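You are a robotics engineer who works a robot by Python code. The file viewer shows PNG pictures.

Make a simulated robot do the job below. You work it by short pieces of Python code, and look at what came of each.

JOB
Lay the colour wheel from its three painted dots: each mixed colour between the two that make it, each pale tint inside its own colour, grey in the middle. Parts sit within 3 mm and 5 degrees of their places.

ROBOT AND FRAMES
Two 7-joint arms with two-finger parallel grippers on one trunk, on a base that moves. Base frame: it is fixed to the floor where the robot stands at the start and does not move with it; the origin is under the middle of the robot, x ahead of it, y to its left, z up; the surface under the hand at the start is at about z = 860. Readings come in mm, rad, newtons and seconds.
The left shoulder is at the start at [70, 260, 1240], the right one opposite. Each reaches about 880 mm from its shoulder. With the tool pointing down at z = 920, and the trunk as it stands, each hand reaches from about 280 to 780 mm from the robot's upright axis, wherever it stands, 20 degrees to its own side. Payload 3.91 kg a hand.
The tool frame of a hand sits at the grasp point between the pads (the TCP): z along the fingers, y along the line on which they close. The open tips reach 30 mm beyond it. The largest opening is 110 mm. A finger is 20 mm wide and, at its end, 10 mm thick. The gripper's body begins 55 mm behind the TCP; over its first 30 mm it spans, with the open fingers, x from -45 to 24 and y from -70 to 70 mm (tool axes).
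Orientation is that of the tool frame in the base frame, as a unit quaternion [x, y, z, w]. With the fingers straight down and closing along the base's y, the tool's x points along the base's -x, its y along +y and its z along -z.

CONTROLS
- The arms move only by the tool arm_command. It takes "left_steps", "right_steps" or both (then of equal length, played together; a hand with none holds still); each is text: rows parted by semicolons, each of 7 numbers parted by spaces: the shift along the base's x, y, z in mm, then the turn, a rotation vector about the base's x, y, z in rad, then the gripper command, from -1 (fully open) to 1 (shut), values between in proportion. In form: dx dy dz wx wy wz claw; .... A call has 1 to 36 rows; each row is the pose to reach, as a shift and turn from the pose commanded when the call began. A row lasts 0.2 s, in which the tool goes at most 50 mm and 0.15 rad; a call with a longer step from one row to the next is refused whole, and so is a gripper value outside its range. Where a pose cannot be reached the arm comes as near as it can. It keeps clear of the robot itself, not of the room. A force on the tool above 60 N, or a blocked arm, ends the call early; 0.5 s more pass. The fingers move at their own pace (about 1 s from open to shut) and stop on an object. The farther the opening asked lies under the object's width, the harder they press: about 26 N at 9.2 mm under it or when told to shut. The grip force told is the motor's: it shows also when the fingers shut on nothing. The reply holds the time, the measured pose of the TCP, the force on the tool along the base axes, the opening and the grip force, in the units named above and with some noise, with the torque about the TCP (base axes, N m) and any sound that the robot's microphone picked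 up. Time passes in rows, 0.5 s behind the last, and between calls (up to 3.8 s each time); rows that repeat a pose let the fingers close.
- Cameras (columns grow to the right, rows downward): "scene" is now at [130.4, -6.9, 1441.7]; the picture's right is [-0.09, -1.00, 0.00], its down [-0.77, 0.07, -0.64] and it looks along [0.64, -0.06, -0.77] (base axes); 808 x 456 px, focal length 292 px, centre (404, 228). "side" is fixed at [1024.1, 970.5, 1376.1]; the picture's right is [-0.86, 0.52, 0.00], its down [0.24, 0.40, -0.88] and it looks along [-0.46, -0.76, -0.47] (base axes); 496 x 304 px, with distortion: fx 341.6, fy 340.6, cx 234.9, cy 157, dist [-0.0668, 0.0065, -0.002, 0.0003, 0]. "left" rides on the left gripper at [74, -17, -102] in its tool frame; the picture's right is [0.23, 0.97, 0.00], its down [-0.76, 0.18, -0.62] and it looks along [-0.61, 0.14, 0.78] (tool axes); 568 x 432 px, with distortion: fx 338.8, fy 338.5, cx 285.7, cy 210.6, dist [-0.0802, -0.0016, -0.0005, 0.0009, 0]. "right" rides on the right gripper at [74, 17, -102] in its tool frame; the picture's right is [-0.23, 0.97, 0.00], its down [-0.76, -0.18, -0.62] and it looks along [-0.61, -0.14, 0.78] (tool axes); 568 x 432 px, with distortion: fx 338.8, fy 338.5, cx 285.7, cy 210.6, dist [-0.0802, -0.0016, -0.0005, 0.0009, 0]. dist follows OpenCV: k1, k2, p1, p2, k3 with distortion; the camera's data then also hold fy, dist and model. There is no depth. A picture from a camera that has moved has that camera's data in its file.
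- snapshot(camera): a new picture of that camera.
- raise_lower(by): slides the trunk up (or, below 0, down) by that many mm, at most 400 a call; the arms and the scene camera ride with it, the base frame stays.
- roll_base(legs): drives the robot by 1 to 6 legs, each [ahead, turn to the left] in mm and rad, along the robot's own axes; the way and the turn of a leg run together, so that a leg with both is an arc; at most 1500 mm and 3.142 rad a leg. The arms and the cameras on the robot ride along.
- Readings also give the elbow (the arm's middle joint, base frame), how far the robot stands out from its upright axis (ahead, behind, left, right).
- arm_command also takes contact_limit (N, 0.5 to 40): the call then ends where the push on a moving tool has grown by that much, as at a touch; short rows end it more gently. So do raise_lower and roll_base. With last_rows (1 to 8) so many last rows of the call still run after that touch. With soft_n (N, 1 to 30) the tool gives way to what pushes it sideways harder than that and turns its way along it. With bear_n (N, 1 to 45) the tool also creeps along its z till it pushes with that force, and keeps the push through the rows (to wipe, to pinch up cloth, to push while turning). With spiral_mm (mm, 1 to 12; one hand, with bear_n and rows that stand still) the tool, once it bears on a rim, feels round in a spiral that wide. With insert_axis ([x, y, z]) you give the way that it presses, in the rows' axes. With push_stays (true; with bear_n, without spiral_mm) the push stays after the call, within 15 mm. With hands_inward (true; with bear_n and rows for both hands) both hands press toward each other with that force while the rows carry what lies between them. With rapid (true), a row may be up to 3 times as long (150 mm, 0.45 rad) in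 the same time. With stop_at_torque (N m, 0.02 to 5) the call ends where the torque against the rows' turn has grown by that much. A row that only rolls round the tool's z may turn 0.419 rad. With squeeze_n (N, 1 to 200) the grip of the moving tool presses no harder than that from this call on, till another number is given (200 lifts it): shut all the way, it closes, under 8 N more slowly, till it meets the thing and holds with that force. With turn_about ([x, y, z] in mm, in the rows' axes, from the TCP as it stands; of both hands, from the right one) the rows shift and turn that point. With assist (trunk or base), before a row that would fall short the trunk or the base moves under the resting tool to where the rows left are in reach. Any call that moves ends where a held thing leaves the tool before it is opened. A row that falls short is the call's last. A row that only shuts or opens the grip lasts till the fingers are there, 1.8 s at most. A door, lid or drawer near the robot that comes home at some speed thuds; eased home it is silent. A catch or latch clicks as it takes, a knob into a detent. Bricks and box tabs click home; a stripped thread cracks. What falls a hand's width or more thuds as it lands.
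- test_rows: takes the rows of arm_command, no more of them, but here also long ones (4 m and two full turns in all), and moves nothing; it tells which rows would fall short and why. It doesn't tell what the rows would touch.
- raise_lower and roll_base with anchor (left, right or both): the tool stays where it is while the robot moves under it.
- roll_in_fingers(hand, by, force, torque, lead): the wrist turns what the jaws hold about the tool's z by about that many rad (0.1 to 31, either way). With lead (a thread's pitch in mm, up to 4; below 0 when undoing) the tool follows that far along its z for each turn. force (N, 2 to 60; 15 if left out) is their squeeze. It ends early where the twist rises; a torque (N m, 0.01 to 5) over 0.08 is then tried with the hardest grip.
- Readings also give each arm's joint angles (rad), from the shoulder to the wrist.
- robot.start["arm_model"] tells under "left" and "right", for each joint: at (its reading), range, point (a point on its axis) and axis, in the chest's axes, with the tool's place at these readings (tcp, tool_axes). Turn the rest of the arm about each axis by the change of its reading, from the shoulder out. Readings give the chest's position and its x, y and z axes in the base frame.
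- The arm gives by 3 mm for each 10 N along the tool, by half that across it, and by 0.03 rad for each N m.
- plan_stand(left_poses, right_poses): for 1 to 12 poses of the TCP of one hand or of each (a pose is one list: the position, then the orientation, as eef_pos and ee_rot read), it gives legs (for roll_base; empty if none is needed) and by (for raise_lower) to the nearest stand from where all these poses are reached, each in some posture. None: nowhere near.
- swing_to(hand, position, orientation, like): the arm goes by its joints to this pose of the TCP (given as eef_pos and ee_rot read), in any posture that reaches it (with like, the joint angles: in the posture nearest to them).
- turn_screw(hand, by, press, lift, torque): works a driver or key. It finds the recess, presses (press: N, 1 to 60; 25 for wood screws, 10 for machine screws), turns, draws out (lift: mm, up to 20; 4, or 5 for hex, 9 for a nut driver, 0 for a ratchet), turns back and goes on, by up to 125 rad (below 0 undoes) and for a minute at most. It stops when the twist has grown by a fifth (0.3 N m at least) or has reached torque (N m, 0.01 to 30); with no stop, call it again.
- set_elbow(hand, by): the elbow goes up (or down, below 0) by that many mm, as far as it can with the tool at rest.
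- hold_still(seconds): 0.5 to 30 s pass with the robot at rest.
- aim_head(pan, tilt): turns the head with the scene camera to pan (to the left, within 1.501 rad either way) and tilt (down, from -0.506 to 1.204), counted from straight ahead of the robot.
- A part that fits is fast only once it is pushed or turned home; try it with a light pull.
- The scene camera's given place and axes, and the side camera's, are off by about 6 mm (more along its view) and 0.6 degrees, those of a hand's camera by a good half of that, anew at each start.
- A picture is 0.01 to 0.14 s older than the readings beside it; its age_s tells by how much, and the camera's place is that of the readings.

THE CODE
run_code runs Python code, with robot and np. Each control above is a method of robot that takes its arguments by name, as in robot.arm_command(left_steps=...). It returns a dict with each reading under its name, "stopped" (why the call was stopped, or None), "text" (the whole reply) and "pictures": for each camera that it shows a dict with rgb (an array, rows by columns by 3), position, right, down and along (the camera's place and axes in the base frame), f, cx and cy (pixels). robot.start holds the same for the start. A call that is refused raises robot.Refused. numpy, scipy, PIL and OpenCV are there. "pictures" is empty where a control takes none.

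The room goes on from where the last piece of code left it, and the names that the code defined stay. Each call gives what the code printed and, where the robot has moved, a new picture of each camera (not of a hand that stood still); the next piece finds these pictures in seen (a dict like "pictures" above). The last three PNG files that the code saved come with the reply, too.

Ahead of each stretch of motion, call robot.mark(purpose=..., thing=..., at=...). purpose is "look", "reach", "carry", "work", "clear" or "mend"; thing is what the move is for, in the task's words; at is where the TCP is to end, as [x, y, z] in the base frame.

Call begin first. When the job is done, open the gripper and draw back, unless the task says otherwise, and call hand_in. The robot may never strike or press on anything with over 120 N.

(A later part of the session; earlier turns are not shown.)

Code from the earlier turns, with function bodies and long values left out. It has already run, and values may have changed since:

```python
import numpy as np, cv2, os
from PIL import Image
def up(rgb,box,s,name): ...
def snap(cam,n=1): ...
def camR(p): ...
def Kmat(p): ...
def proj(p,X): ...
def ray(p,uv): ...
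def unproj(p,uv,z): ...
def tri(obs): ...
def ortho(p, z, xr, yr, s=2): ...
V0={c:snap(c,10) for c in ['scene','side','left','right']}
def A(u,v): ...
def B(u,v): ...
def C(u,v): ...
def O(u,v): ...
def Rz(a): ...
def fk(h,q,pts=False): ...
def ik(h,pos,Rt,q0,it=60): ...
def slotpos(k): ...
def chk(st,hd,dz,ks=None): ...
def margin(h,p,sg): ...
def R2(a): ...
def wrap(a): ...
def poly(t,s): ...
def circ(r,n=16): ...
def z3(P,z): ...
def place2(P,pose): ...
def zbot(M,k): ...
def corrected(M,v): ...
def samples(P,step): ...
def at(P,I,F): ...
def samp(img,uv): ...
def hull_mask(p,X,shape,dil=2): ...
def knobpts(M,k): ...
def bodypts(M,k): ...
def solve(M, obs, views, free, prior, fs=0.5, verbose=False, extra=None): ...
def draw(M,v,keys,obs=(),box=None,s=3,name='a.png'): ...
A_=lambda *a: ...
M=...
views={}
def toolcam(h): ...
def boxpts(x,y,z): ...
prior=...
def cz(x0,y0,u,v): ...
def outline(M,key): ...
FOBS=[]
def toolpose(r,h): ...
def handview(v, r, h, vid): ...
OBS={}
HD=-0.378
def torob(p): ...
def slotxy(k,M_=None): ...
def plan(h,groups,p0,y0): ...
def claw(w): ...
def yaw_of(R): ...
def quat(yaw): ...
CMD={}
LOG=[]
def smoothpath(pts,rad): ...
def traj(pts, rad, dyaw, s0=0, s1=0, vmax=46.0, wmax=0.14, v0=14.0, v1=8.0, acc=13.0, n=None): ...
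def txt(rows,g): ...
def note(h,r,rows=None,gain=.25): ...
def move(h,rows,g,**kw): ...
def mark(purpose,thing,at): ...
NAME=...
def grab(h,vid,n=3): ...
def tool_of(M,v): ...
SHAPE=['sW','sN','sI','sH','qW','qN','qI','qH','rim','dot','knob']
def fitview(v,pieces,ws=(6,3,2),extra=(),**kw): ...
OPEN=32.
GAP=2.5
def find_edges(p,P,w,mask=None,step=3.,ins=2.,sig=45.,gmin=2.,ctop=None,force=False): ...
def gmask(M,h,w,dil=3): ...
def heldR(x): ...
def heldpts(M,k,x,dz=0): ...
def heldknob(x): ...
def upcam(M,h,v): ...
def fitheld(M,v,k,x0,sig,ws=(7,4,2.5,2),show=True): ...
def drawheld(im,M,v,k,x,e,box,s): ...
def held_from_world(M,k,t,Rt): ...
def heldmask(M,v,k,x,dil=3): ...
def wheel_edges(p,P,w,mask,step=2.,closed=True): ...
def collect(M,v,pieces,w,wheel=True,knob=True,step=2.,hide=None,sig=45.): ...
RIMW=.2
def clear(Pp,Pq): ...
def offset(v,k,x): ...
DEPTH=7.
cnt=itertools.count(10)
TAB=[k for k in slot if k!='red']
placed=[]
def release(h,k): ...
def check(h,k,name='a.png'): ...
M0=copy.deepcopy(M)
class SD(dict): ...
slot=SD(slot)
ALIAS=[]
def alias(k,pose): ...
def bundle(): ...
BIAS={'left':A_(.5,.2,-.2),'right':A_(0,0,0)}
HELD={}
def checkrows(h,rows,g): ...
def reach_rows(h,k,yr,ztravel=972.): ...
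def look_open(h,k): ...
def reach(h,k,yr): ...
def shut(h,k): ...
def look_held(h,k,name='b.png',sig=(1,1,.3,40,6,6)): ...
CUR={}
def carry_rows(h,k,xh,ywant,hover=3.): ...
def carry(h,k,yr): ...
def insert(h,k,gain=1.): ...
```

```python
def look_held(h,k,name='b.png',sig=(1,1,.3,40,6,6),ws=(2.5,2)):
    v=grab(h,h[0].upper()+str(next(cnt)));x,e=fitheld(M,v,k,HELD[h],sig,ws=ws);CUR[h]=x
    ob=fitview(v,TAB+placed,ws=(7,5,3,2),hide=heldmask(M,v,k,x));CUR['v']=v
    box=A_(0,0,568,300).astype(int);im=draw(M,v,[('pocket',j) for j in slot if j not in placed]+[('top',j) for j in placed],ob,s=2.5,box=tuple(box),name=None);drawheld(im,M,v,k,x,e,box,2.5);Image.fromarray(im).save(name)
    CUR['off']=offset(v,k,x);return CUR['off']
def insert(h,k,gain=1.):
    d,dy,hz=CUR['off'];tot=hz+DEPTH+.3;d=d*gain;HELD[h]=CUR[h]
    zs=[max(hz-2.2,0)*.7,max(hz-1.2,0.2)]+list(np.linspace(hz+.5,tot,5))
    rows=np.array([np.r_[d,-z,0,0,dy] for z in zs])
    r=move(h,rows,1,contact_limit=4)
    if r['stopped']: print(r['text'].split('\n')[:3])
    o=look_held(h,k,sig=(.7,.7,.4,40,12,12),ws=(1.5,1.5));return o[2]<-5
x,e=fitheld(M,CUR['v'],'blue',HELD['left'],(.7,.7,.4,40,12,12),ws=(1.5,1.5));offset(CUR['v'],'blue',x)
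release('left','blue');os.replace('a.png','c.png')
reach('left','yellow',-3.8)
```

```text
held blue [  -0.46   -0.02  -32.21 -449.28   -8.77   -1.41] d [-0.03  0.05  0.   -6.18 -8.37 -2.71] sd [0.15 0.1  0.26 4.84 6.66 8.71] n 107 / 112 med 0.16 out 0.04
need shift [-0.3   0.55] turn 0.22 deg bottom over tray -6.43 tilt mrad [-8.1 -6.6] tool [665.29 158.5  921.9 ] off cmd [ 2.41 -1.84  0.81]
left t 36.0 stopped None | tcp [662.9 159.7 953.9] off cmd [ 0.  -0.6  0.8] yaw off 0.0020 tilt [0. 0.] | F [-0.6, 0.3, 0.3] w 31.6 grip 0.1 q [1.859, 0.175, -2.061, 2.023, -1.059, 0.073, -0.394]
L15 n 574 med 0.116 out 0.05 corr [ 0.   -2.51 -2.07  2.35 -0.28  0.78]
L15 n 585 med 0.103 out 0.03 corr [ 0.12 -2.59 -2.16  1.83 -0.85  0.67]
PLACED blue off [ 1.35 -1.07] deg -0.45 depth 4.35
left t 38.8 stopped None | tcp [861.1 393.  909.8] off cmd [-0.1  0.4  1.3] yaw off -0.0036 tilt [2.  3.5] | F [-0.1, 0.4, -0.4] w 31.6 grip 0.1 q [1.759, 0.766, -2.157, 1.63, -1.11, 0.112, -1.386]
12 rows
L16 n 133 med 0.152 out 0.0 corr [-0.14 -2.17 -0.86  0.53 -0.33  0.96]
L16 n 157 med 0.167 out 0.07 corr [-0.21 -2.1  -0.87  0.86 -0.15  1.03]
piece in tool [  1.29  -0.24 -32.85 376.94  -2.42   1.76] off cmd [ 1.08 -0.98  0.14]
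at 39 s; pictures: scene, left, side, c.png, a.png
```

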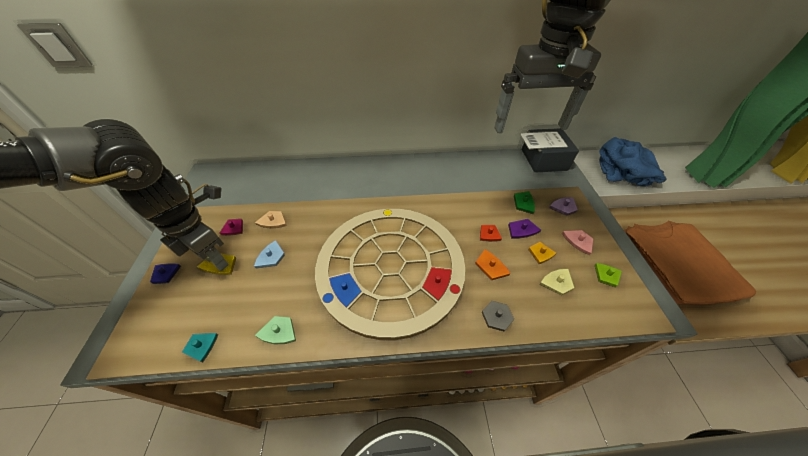

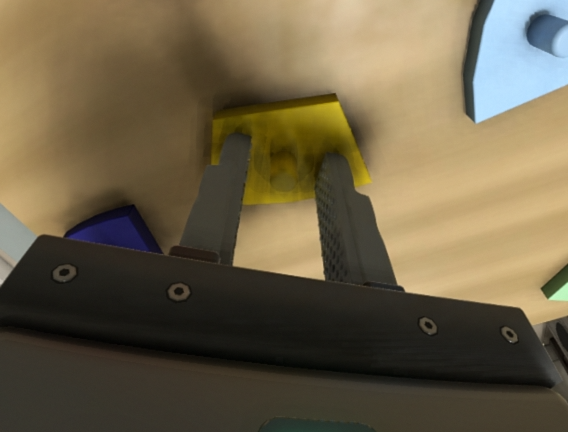

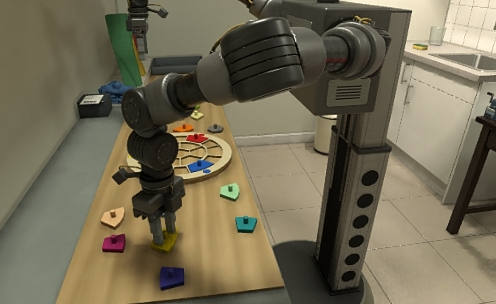

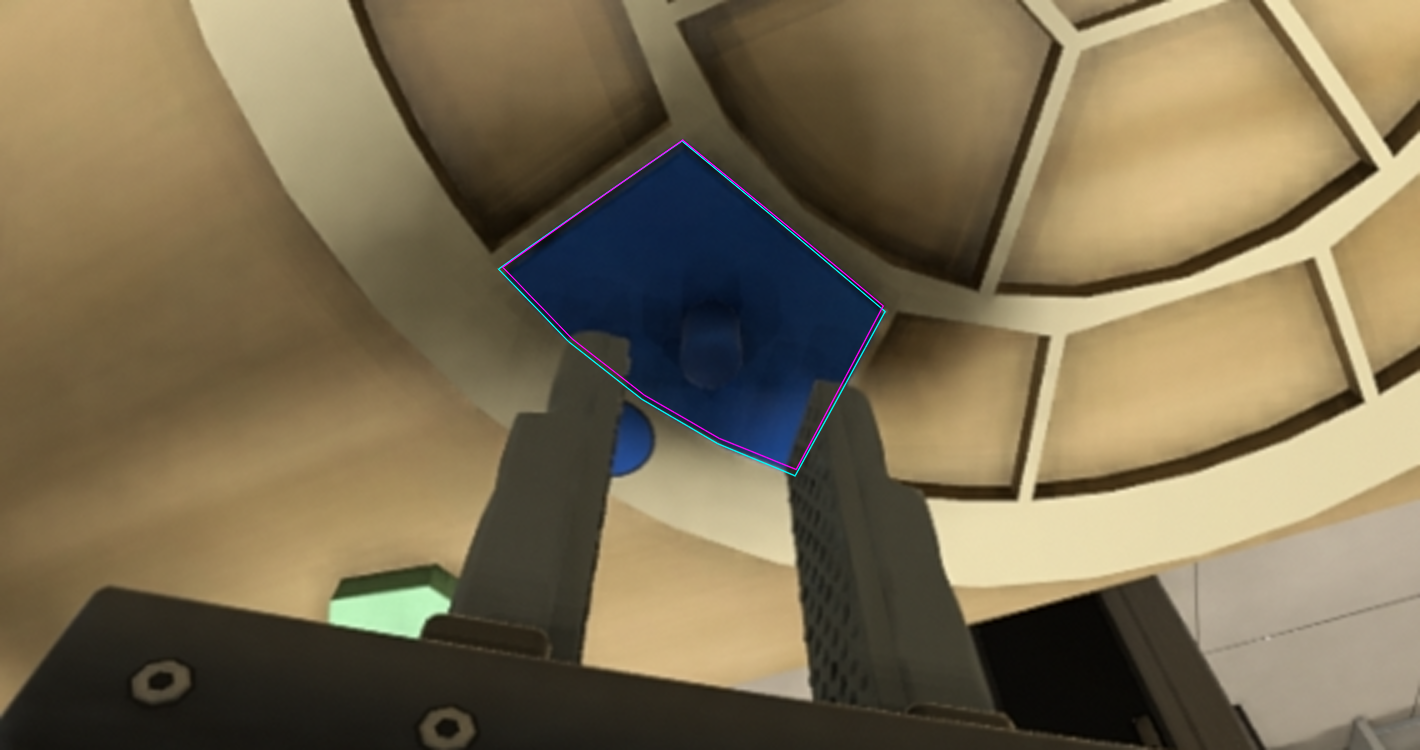

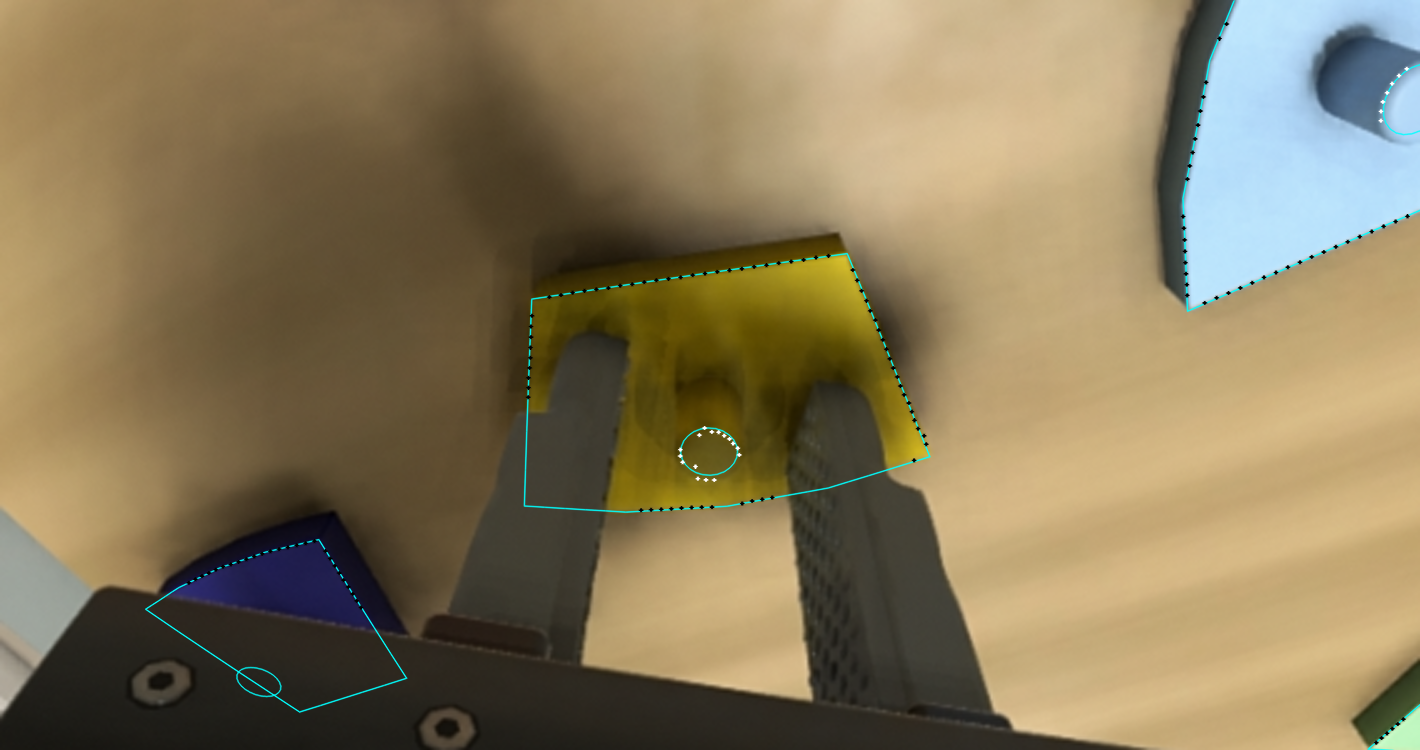

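```python
def facing(p,P,e,want):
    if not e: return None
    X=at(P,e['I'],e['F']);T=P[(e['I']+1)%len(P)]-P[e['I']];N=np.c_[T[:,1],-T[:,0],0*T[:,0]];N/=np.linalg.norm(N,axis=1)[:,None]
    d=p['position']-X;f=(N*d).sum(1)/d[:,2];ok=want(f)
    if ok.sum()<3: return None
    return {a:(b[ok] if isinstance(b,np.ndarray) else b) for a,b in e.items()}
def collect(M,v,pieces,w,wheel=True,knob=True,step=2.,hide=None,sig=45.):
    p=corrected(M,v);sh=v['rgb'].shape[:2];obs=[]
    base=gmask(M,v['cam'],v['w']+1) if v['cam'] in('left','right') else np.zeros(sh,bool)
    if hide is not None: base=base|hide
    km={k:hull_mask(p,knobpts(M,k),sh,3) for k in pieces};bm={k:hull_mask(p,bodypts(M,k) if 'z_'+k not in M else np.vstack([outline(M,('top',k)),z3(outline(M,('top',k))[:,:2],M['zw'][0])]),sh,1) for k in pieces}
    allk=base.copy()
    for k in pieces: allk|=km[k]
    for k in pieces:
        P=outline(M,('top',k));e=find_edges(p,P,w,allk,step,sig=sig)
        if 'z_'+k in M:
            e=facing(p,P,e,lambda f:f<-.15)
            if e: e['w']=.3
        else: e=facing(p,P,e,lambda f:(f<-.02)|(f>.14))
        if e: obs.append((v['id'],('top',k),e))
        if knob and 'z_'+k not in M:
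            e=find_edges(p,outline(M,('knob',k)),min(w,2),base,1.,ins=1.5,sig=30,gmin=3.)
            if e: e['w']=.15;obs.append((v['id'],('knob',k),e))
    if wheel:
        for key in [('rim',0)]+[('pocket',k) for k in slot]:
            m=allk
            for k in pieces:
                if k!=key[1]: m=m|bm[k]
            P=outline(M,key);e=wheel_edges(p,P,w,m,step)
            if key[0]=='pocket' and 'z_'+key[1] in M: e=facing(p,P,e,lambda f:f<-.12)
            if e:
                if key[0]=='rim': e['w']=RIMW
                obs.append((v['id'],key,e))
        m=allk
        for k in pieces: m=m|bm[k]
        for k in('red','yellow','blue'):
            e=find_edges(p,outline(M,('dot',k)),w,m,step)
            if e: e['w']=.2;obs.append((v['id'],('dot',k),e))
    return obs
def check(h,k,name='c.png',v=None):
    if k not in placed: placed.append(k)
    s=slotxy(k);M['p_'+k]=s.copy();M['z_'+k]=A_(M['zw'][0]-DEPTH);prior['p_'+k]=(s.copy(),[.4,.4,.01]);prior['z_'+k]=(M['z_'+k].copy(),3.)
    v=v or grab(h,h[0].upper()+str(next(cnt)));ob=fitview(v,TAB+placed,ws=(7,5,3));ob=fitview(v,TAB+placed,ws=(4,3,2),extra=['p_'+k,'z_'+k])
    print('PLACED',k,'off',(M['p_'+k]-s)[:2].round(2),'deg %.2f'%np.degrees(M['p_'+k][2]-s[2]),'depth %.2f'%(M['zw'][0]-M['z_'+k][0]),'n',[len(o[2]['I']) for o in ob if o[1]==('top',k)])
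    M['z_'+k]=A_(M['zw'][0]-DEPTH)
    draw(M,v,[('top',j) for j in placed],[o for o in ob if o[1][1]==k],s=2.5,box=(0,0,568,300),name=name)
check('left','blue',v=views['L15'])
for vid in OBS:
    if vid!='L15': OBS[vid]=[o for o in OBS[vid] if not(o[1][0] in('top','knob') and o[1][1] in placed)]
def rebundle(show=('m_left','m_right','wheel','zw','zb')):
    rs,sd_=bundle()
    for k in placed: M['z_'+k]=A_(M['zw'][0]-DEPTH)
    for k in list(show)+SHAPE: print(k,M[k],sd_[k])
    for h in('left','right'): print(h,corrected(M,toolcam(h))['position'])
    print('finger res',[x.round(2) for x in rs[-2:]])
rebundle()
for vid in OBS:
    if vid[0]=='L': t,Rt=tool_of(M,views[vid]);print(vid,M['v_'+vid],'tool-reading',(t-views[vid]['tcp'][0]).round(1),'yaw %.2f'%yaw_of(Rt))
```

```text
L15 n 575 med 0.113 out 0.0 corr [ 0.06 -2.53 -2.09  2.16 -0.47  0.6 ]
L15 n 575 med 0.106 out 0.0 corr [ 0.08 -2.54 -2.1   2.02 -0.53  0.53]
PLACED blue off [-0.11 -0.12] deg -0.05 depth 6.52 n [28]
m_left [-0.3  -1.07 -0.41 -3.13  1.5  -1.13] [0.15 0.13 0.22 0.61 0.76 0.75]
m_right [-2.6   1.61  3.1   0.29  1.35  0.56] [0.26 0.3  0.22 1.83 1.45 1.13]
wheel [679.31  47.32  -0.39] [0.32 0.28 0.  ]
zw [886.12] [0.37]
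zb [866.05] [0.38]
sW [-24.77  26.18  17.21  39.8   23.27] [0.12 0.06 0.13 0.07 0.12]
sN [-24.13  16.85  18.79  26.07  21.35] [0.18 0.1  0.22 0.11 0.2 ]
sI [-27.68  15.83  13.    39.29  23.05] [0.27 0.11 0.29 0.11 0.26]
sH [27.42] [0.05]
qW [ 87.36  26.63 130.16  40.47 136.33] [0.1  0.06 0.18 0.08 0.17]
qN [ 89.74  17.36 133.71  26.69 136.4 ] [0.1  0.05 0.15 0.06 0.15]
qI [31.12 16.05 72.48 39.9  82.84] [0.04 0.03 0.09 0.05 0.09]
qH [27.79] [0.04]
rim [164.96] [0.17]
dot [151.13  11.39] [0.19 0.07]
knob [ 4.79 15.21] [0.06 0.14]
left [  75.6   -17.14 -100.65]
right [  72.08   14.15 -100.08]
finger res [array([-0.02,  0.24, -0.19, -0.31,  0.32,  0.01,  0.32,  0.08]), array([ 0.27, -0.13,  0.02, -0.11,  0.56, -0.15, -0.43,  0.59])]
L1 [ 0.46 -1.04 -0.19  0.49  0.56  0.5 ] tool-reading [-1.2  0.9 -0.9] yaw -0.58
L2 [-0.6  -0.82 -0.2  -0.58  1.08 -0.62] tool-reading [-1.2 -0.1 -0.2] yaw -0.58
L4 [ 0.05 -0.74 -0.32  0.16 -0.64 -0.85] tool-reading [-0.7  0.5 -0.7] yaw -1.30
L5 [ 1.05  0.11 -0.89 -0.81  0.77  0.19] tool-reading [0.6 0.7 1. ] yaw -1.30
L6 [ 0.69 -0.44 -0.53 -0.44  0.02  0.55] tool-reading [-0.2  0.3 -0.1] yaw -1.30
L11 [ 0.96 -0.17  0.25  0.85 -0.54  0.46] tool-reading [ 0.9  0.3 -0.6] yaw -1.18
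L13 [ 0.05 -2.42 -0.59  0.13  0.28 -0.79] tool-reading [ 1.9 -1.3 -1. ] yaw 2.15
L14 [ 0.11 -1.57 -1.03  0.13  0.13 -1.06] tool-reading [ 1.1 -1.4 -0.5] yaw 2.15
L16 [ 0.46 -1.28 -0.22  0.37  0.02  0.47] tool-reading [-0.  -1.  -1.1] yaw 2.10
L15 [ 0.34 -2.03 -1.5   1.46 -0.46  0.23] tool-reading [ 1.  -0.9 -1.2] yaw 2.15
at 39 s; pictures: c.png
```

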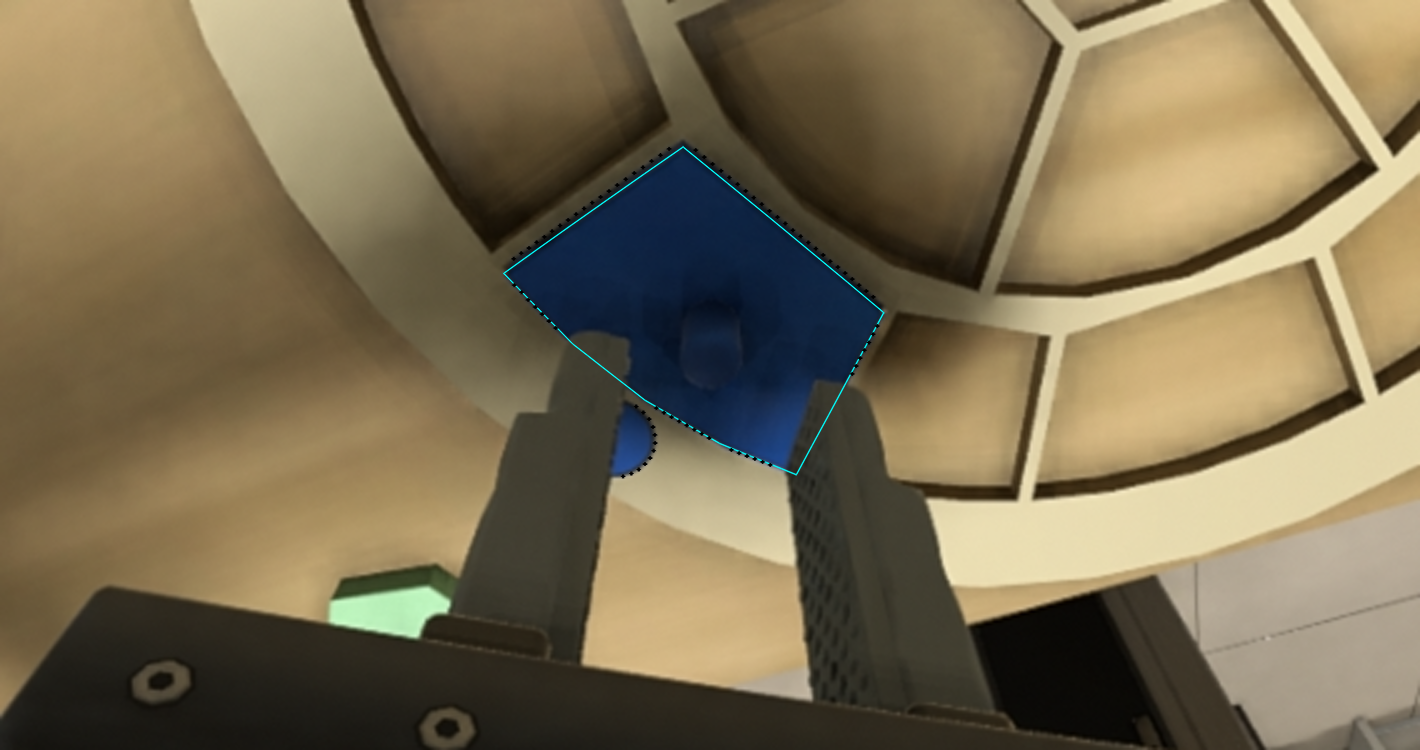

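```python
_grab=grab
def grab(h,vid,n=3):
    v=_grab(h,vid,n);v['cmd']=(CMD[h]['p'].copy(),CMD[h]['y']);return v
for vid in views:
    if vid[0]=='L' and 'cmd' not in views[vid]:
        for h_,p_,y_,rr in LOG:
            if np.allclose(rr['left_eef_pos'],views[vid]['tcp'][0]): views[vid]['cmd']=(p_,y_)
def bias(h,yaw,n=14):
    vs=[views[i] for i in OBS if i[0]==h[0].upper() and 'cmd' in views[i] and not views[i].get('skip')][-n:]
    A=[np.eye(5)*.6];b=[np.zeros(5)]
    for v in vs:
        a=np.zeros((3,5));a[:,:3]=np.eye(3);a[:2,3:]=R2(v['cmd'][1]);A.append(a);b.append(tool_of(M,v)[0]-v['cmd'][0])
    x=np.linalg.lstsq(np.vstack(A),np.concatenate(b),rcond=None)[0]
    return x[:3]+np.r_[R2(yaw)@x[3:],0]
print([bias('left',y) for y in(-.8,-2.4,-4.1)])
def reach_rows(h,k,yr,ztravel=972.):
    c=CMD[h];tg=np.r_[M['p_'+k][:2],M['zb'][0]+10+GAP+30]-bias(h,HD+yr)
    rows=traj([c['p'],np.r_[c['p'][:2],ztravel],np.r_[tg[:2],ztravel],tg],[(20,50),(70,38)],HD+yr-c['y'],s0=4,s1=22,v1=5)
    return rows,tg
def carry_rows(h,k,xh,ywant,hover=3.):
    c=CMD[h];s=slotxy(k);y=s[2]-xh[3]*1e-3;per=np.pi/3 if k=='grey' else 2*np.pi
    y+=np.round((ywant-y)/per)*per
    tg=np.r_[s[:2]-R2(y)@xh[:2],M['zw'][0]+hover+10-xh[2]]-bias(h,y);zt=tg[2]+50
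    rows=traj([c['p'],np.r_[c['p'][:2],zt],np.r_[tg[:2],zt],tg+[0,0,1.5]],[(42,70),(60,24)],y-c['y'],s0=34,s1=24,v1=5)
    rows=np.vstack([rows,rows[-1]-[0,0,1.5,0,0,0]])
    return rows,tg
t,Rt=tool_of(M,views['L16']);HELD['left']=held_from_world(M,'yellow',t,Rt)
shut('left','yellow');carry('left','yellow',-0.39)
```

```text
[array([-0.69,  0.2 , -0.15]), array([ 0.83,  0.48, -0.15]), array([ 1.  , -1.13, -0.15])]
left t 39.5 stopped None | tcp [861.2 392.8 909.5] off cmd [-0.   0.2  1. ] yaw off -0.0036 tilt [2.  3.5] | F [-0.1, -0.4, -0.1] w 10.5 grip 26.0 q [1.759, 0.766, -2.157, 1.63, -1.11, 0.112, -1.388]
held yellow [  1.36   0.14 -32.57 379.94  -3.59   3.06] d [ 0.3   0.14  0.12  1.23 -1.26  0.77] sd [0.11 0.07 0.21 3.31 4.62 4.59] n 129 / 129 med 0.11 out 0.0
left t 46.0 stopped None | tcp [783.5   5.7 930.7] off cmd [ 0.6  0.9 -1.1] yaw off -0.0019 tilt [ 2.9 -3.4] | F [0.6, -0.3, -0.4] w 10.5 grip 25.4 q [1.641, -0.211, -2.025, 0.864, -1.25, 0.349, 2.288]
31 rows
held yellow [  1.31   0.22 -32.56 381.07  -3.92   5.38] d [-0.04  0.08  0.01  1.13 -0.33  2.32] sd [0.1  0.07 0.19 3.58 4.64 4.66] n 129 / 129 med 0.13 out 0.05
L18 n 412 med 0.087 out 0.0 corr [-0.03 -0.4  -1.11  0.08 -0.09  0.09]
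need shift [-0.73 -0.3 ] turn 0.02 deg bottom over tray 1.95 tilt mrad [ 3.6 -4.6] tool [782.88   5.06 930.63] off cmd [-0.06  0.23 -1.21]
at 46 s; pictures: scene, left, side, b.png
```

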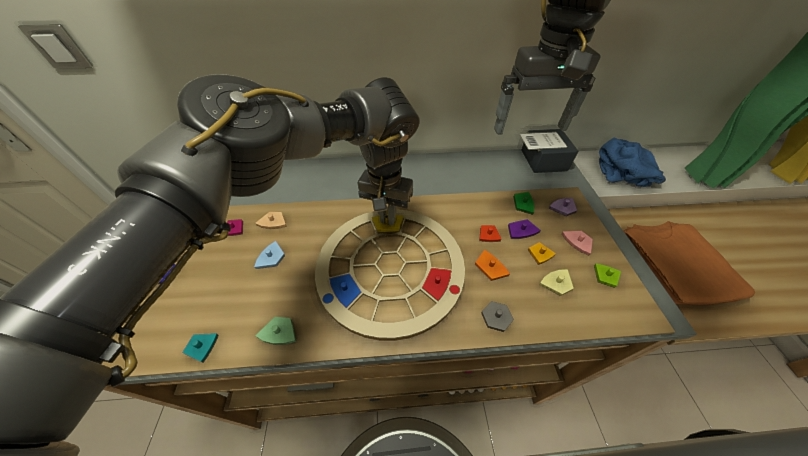

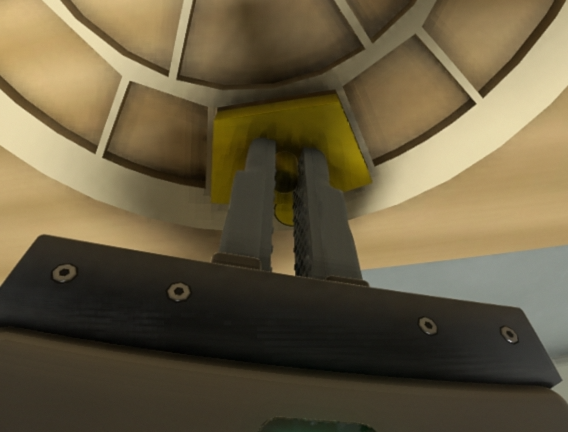

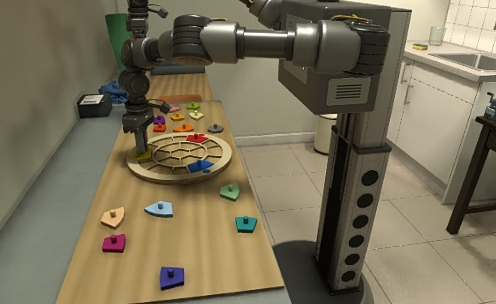

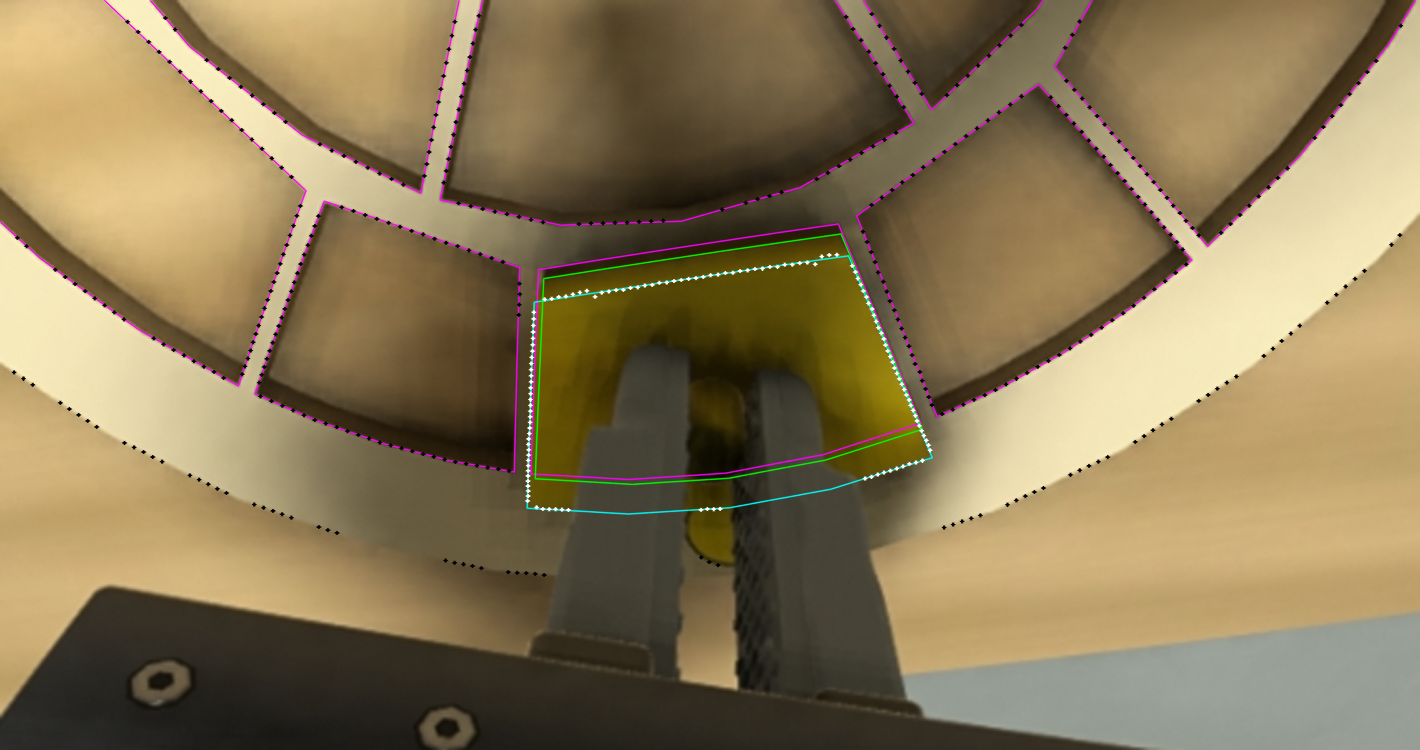

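```python
if insert('left','yellow'): release('left','yellow')
```

```text
left t 47.9 stopped None | tcp [782.9   4.  921.7] off cmd [ 0.7 -0.5 -0.9] yaw off -0.0022 tilt [ 3.7 -1.5] | F [1.1, 0.5, 0.2] w 10.5 grip 25.7 q [1.625, -0.213, -2.028, 0.859, -1.241, 0.34, 2.286]
held yellow [  1.31   0.2  -32.71 382.19  -1.57   3.72] d [ 0.   -0.02 -0.15  1.11  2.35 -1.66] sd [0.11 0.07 0.21 3.75 6.23 6.28] n 129 / 129 med 0.07 out 0.0
L19 n 416 med 0.079 out 0.0 corr [ 0.31  0.07 -0.53 -0.04  0.67 -0.46]
need shift [ 0.44 -0.07] turn -0.03 deg bottom over tray -6.45 tilt mrad [ 2.3 -5.3] tool [781.76   4.84 922.38] off cmd [-0.45  0.31 -0.21]
left t 49.5 stopped None | tcp [783.2   5.  954.5] off cmd [ 1.   0.5 -0.1] yaw off -0.0022 tilt [ 2.9 -3.4] | F [0.2, -0.4, -0.1] w 32.4 grip 0.0 q [1.695, -0.204, -2.026, 0.906, -1.258, 0.386, 2.314]
L20 n 494 med 0.101 out 0.01 corr [ 0.1  -1.01 -0.75  0.2   0.33  0.02]
L20 n 496 med 0.092 out 0.0 corr [ 0.11 -0.99 -0.74  0.38  0.29  0.01]
PLACED yellow off [-0.03  0.01] deg 0.02 depth 7.96 n [17]
at 50 s; pictures: scene, left, side, b.png, c.png
```

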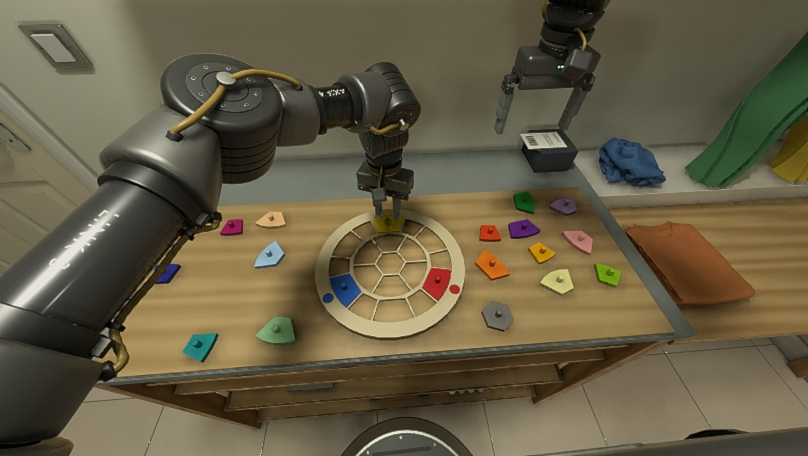

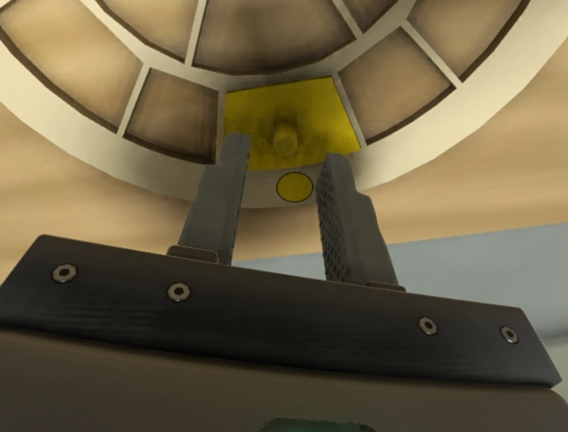

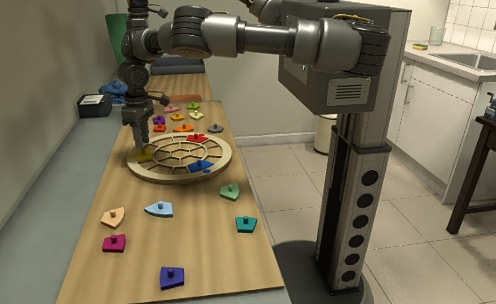

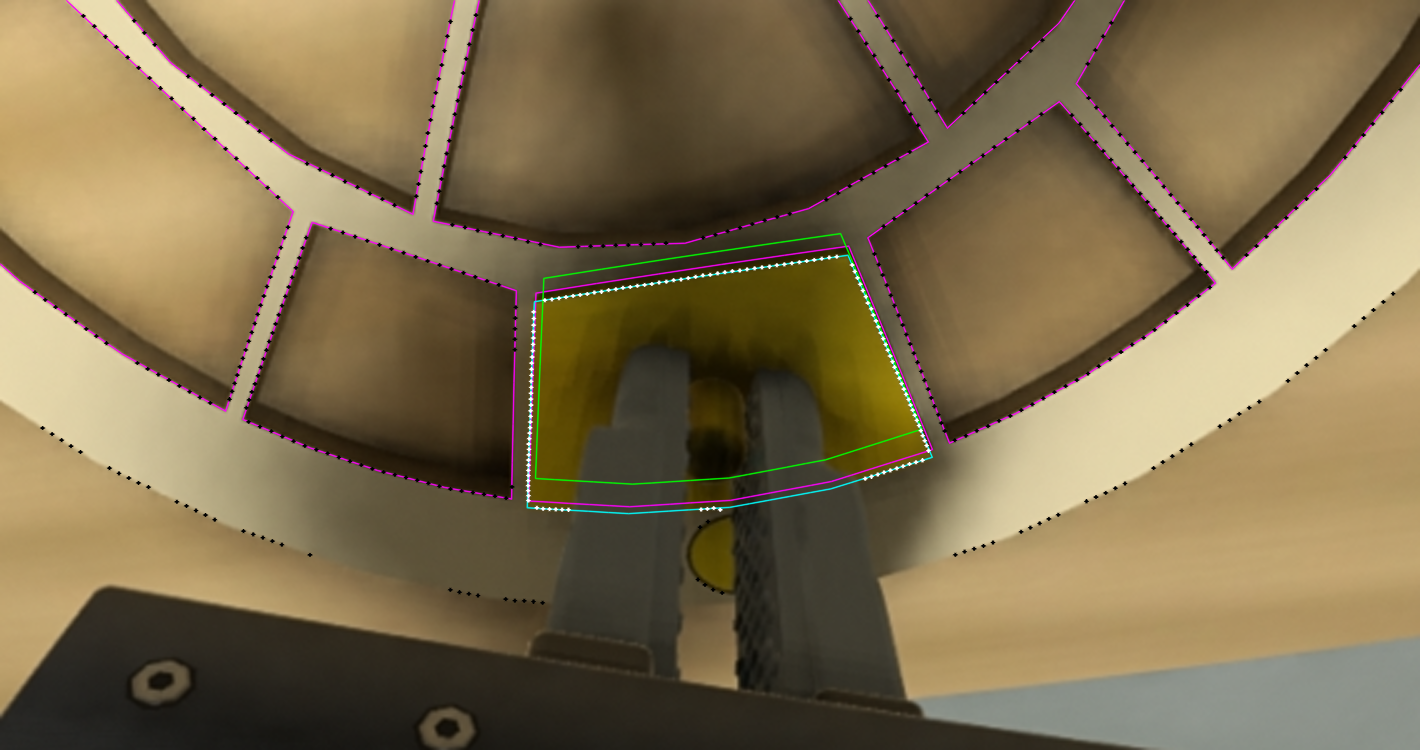

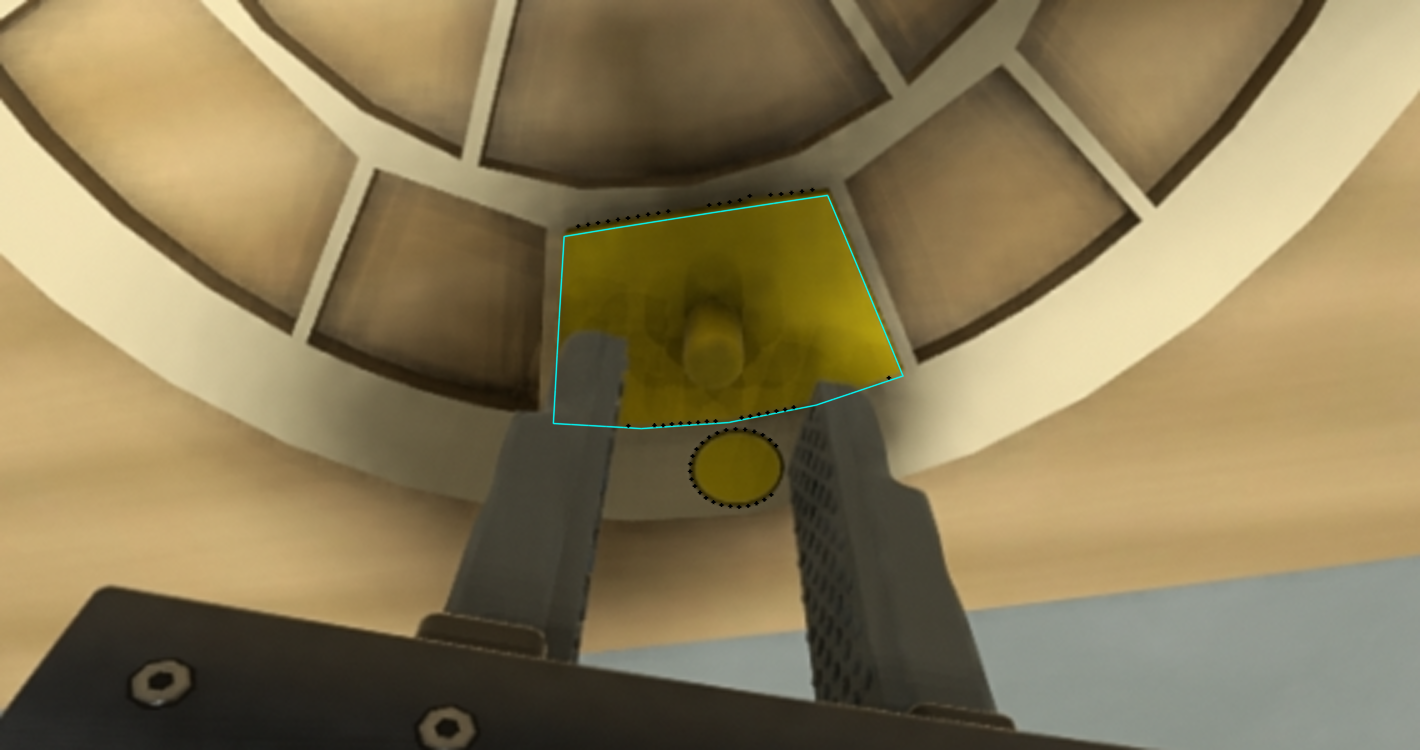

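```python
print('box',unproj(corrected(M,views['scene1']),[(535,172),(571,169)],860).round())
def both(hw,kw,yw,hr,kr,yr):
    # hw waits over kw, hr reaches for kr
    c=CMD[hw];tw=np.r_[M['p_'+kw][:2],990.] if isinstance(kw,str) else np.array(kw,float)
    fw=lambda n:traj([c['p'],np.r_[c['p'][:2],tw[2]],tw],[(30,70)],HD+yw-c['y'],s0=4,s1=0,n=n)
    e=CMD[hr];tg=np.r_[M['p_'+kr][:2],M['zb'][0]+10+GAP+30]-bias(hr,HD+yr)
    if np.linalg.norm(e['p'][:2]-tg[:2])<10: fr=lambda n:traj([e['p'],tg+[0,0,45],tg],[20],HD+yr-e['y'],s1=22,v1=5,n=n)
    else: fr=lambda n:traj([e['p'],np.r_[tg[:2],990],tg],[(90,55)],HD+yr-e['y'],s1=22,v1=5,n=n)
    a,b=fw(0),fr(0);n=max(len(a),len(b));a,b=fw(n),fr(n)
    kw_={hw+'_steps':txt(a,claw(OPEN)),hr+'_steps':txt(b,claw(OPEN))};s=robot.test_rows(**kw_)['text'];print(n,'rows',s);assert 'every row is in reach' in s
    mark('reach',NAME[kr],tg);r=robot.arm_command(**kw_);note(hw,r,a);note(hr,r,b);assert not r['stopped']
    HELD[hr]=look_open(hr,kr)
CMD['right']['p']=np.mean([l_[3]['right_eef_pos'] for l_ in LOG],0);CMD['right']['y']=np.mean([yaw_of(toolpose(l_[3],'right')[1]) for l_ in LOG]);print(CMD['right']['p'],CMD['right']['y'])
# dry run of the green carry
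c=CMD['right'];s=slotxy('green');g=M['p_green']
rows=np.array([np.r_[np.r_[g[:2],908]-c['p'],0,0,0],np.r_[np.r_[g[:2],970]-c['p'],0,0,0],np.r_[np.r_[s[:2],980]-c['p'],0,0,2.8],np.r_[np.r_[s[:2],921]-c['p'],0,0,2.8]])
ok=checkrows('right',rows,0);print(ok)
if ok: both('left','magenta',-1.5,'right','green',0.)
```

```text
box [[ 789. -491.  860.]
 [ 749. -600.  860.]]
[ 672.79 -244.36 1171.  ] -0.37401162825657125
right hand would fall short: row 3, 4 (row 3: the arm would meet the other arm; short by 220.0 mm and 1.292 rad; the last pose is in reach with the trunk moved by 50.0 mm; with assist the robot looks for a place from which the rows are in reach)
False
at 50 s; pictures: scene, side
```

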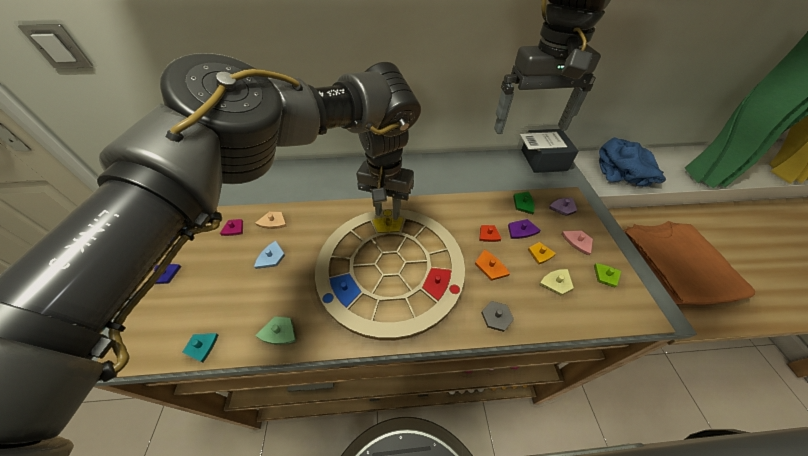

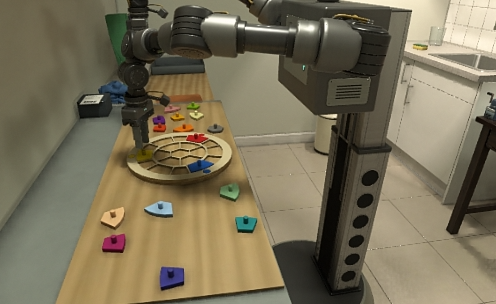

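```python
lw=np.r_[np.r_[M['p_magenta'][:2],990]-CMD['left']['p'],0,0,-1.1]
s=robot.test_rows(right_steps=txt(rows,0),left_steps=txt(np.array([lw]*4),0))['text'];print(s)
if 'every row is in reach' in s: both('left','magenta',-1.5,'right','green',0.)
```

```text
every row is in reach
13 rows every row is in reach
left t 52.5 stopped None | tcp [962.2 351.9 990.9] off cmd [1.2 0.1 0.9] yaw off 0.0006 tilt [1.6 1.2] | F [-0.2, -0.3, 0.7] w 32.4 grip 0.1 q [1.864, 0.483, -2.299, 1.094, -1.15, 0.494, 0.689]
right t 52.5 stopped None | tcp [ 698.8 -362.4  910.3] off cmd [0.  0.6 1.7] yaw off 0.0017 tilt [2.7 3.6] | F [0.4, -0.1, -1.0] w 31.9 grip 0.0 q [1.642, 0.415, -2.218, 0.838, -1.129, 0.454, 2.075]
R21 n 130 med 0.104 out 0.0 corr [-1.01 -1.07 -0.53 -0.03  1.35  0.82]
R21 n 142 med 0.091 out 0.06 corr [-0.65 -0.86 -0.73  0.65  0.59  1.21]
piece in tool [    0.81    -0.32   -32.96 -1761.5     -1.11    -3.67] off cmd [-0.29  0.8   0.47]
at 53 s; pictures: scene, right, left, side, a.png
```

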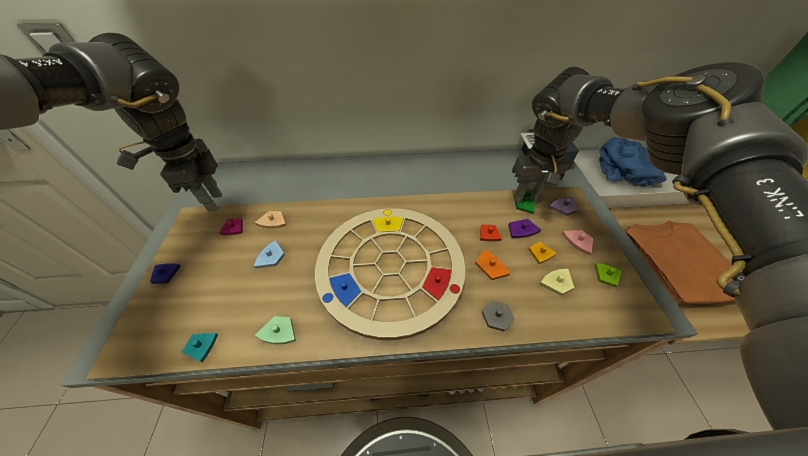

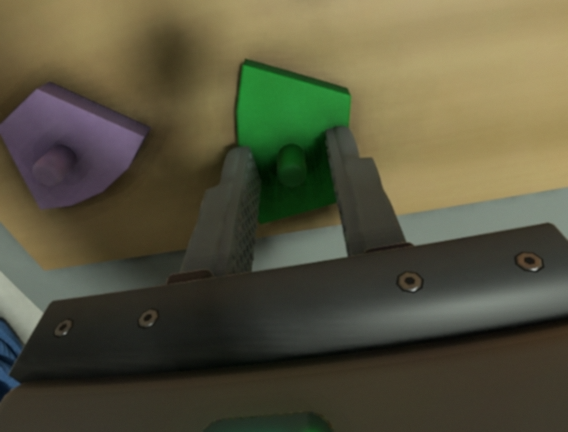

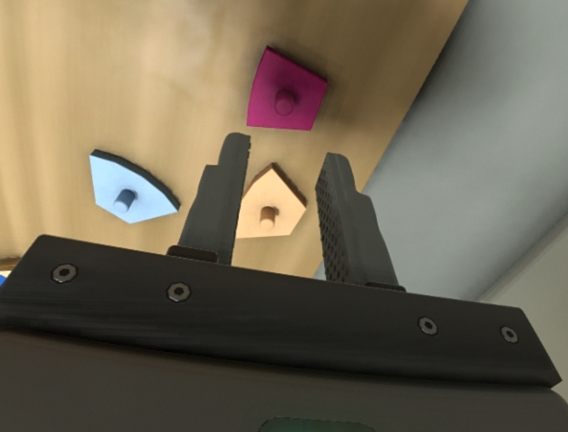

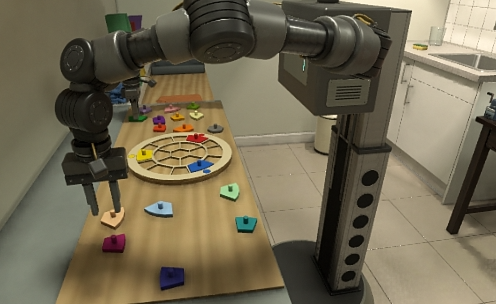

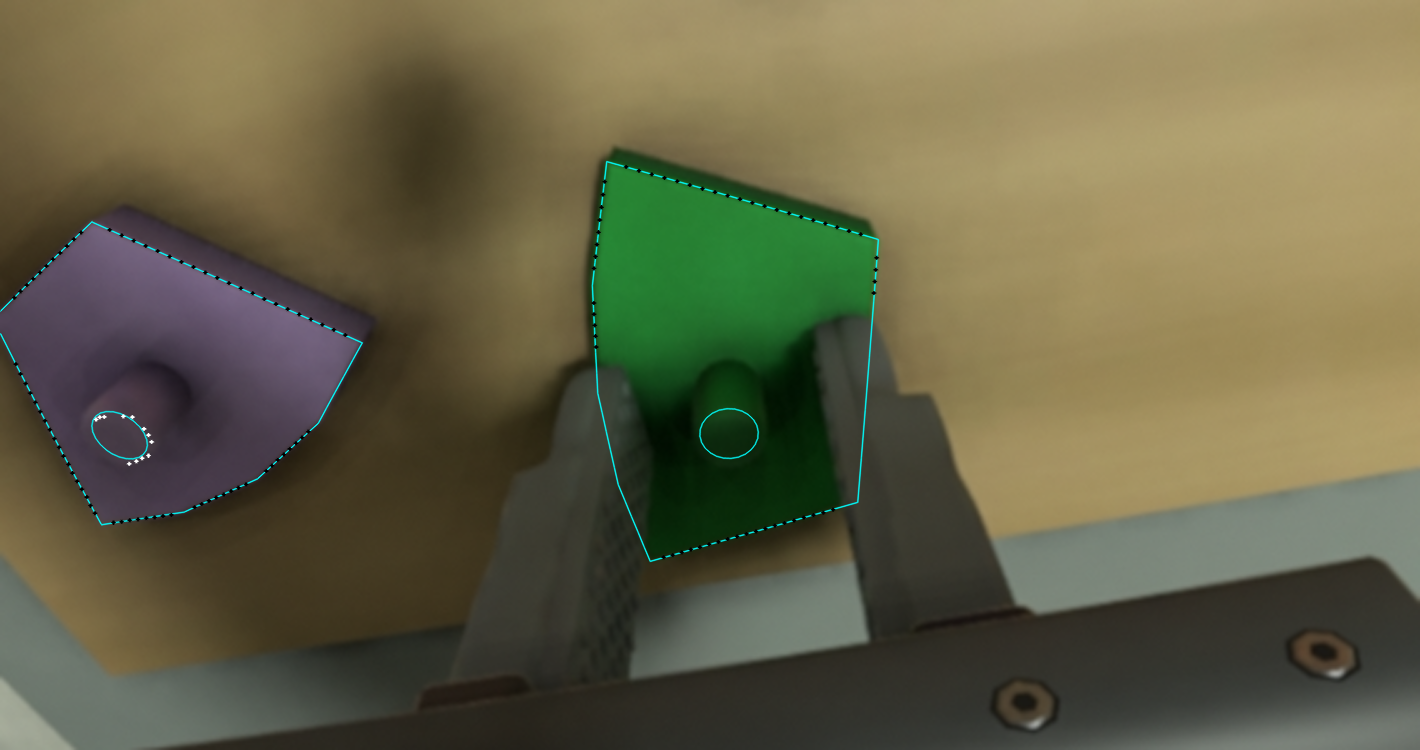

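```python
v=grab('left','L'+str(next(cnt)));fitview(v,TAB+placed,ws=(6,4,2))
shut('right','green');carry('right','green',2.8)
```

```text
L22 n 274 med 0.146 out 0.02 corr [ 0.87 -0.82  0.01  0.74  1.22 -1.4 ]
right t 53.3 stopped None | tcp [ 699.  -362.4  910.5] off cmd [0.2 0.6 1.9] yaw off 0.0017 tilt [2.7 3.6] | F [-0.8, -0.5, 0.7] w 10.6 grip 25.7 q [1.642, 0.415, -2.218, 0.838, -1.129, 0.454, 2.073]
held green [    0.78    -0.45   -33.2  -1777.34    -2.38    -4.42] d [ -0.03  -0.45  -0.23 -15.84  -1.27  -0.75] sd [0.11 0.08 0.25 3.99 5.68 4.82] n 95 / 95 med 0.08 out 0.0
right t 59.1 stopped None | tcp [768.6 114.4 930.8] off cmd [-0.5 -0.6 -1.2] yaw off -0.0046 tilt [ 0.5 -4.4] | F [0.1, 1.0, -0.1] w 10.6 grip 26.4 q [1.737, -0.37, -2.176, 1.009, -1.059, 0.468, 0.225]
27 rows
held green [    0.92    -0.45   -33.16 -1774.25    -0.64    -1.53] d [0.13 0.01 0.04 3.1  1.75 2.89] sd [0.11 0.09 0.22 4.57 5.74 4.89] n 94 / 95 med 0.15 out 0.09
R24 n 389 med 0.161 out 0.0 corr [-0.41 -2.1  -1.96  0.61  1.35 -1.74]
need shift [-1.26  1.28] turn -0.01 deg bottom over tray 2.31 tilt mrad [-3.9 -0.3] tool [770.15 113.63 931.59] off cmd [ 1.05 -1.35 -0.38]
at 59 s; pictures: scene, right, side, b.png
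```

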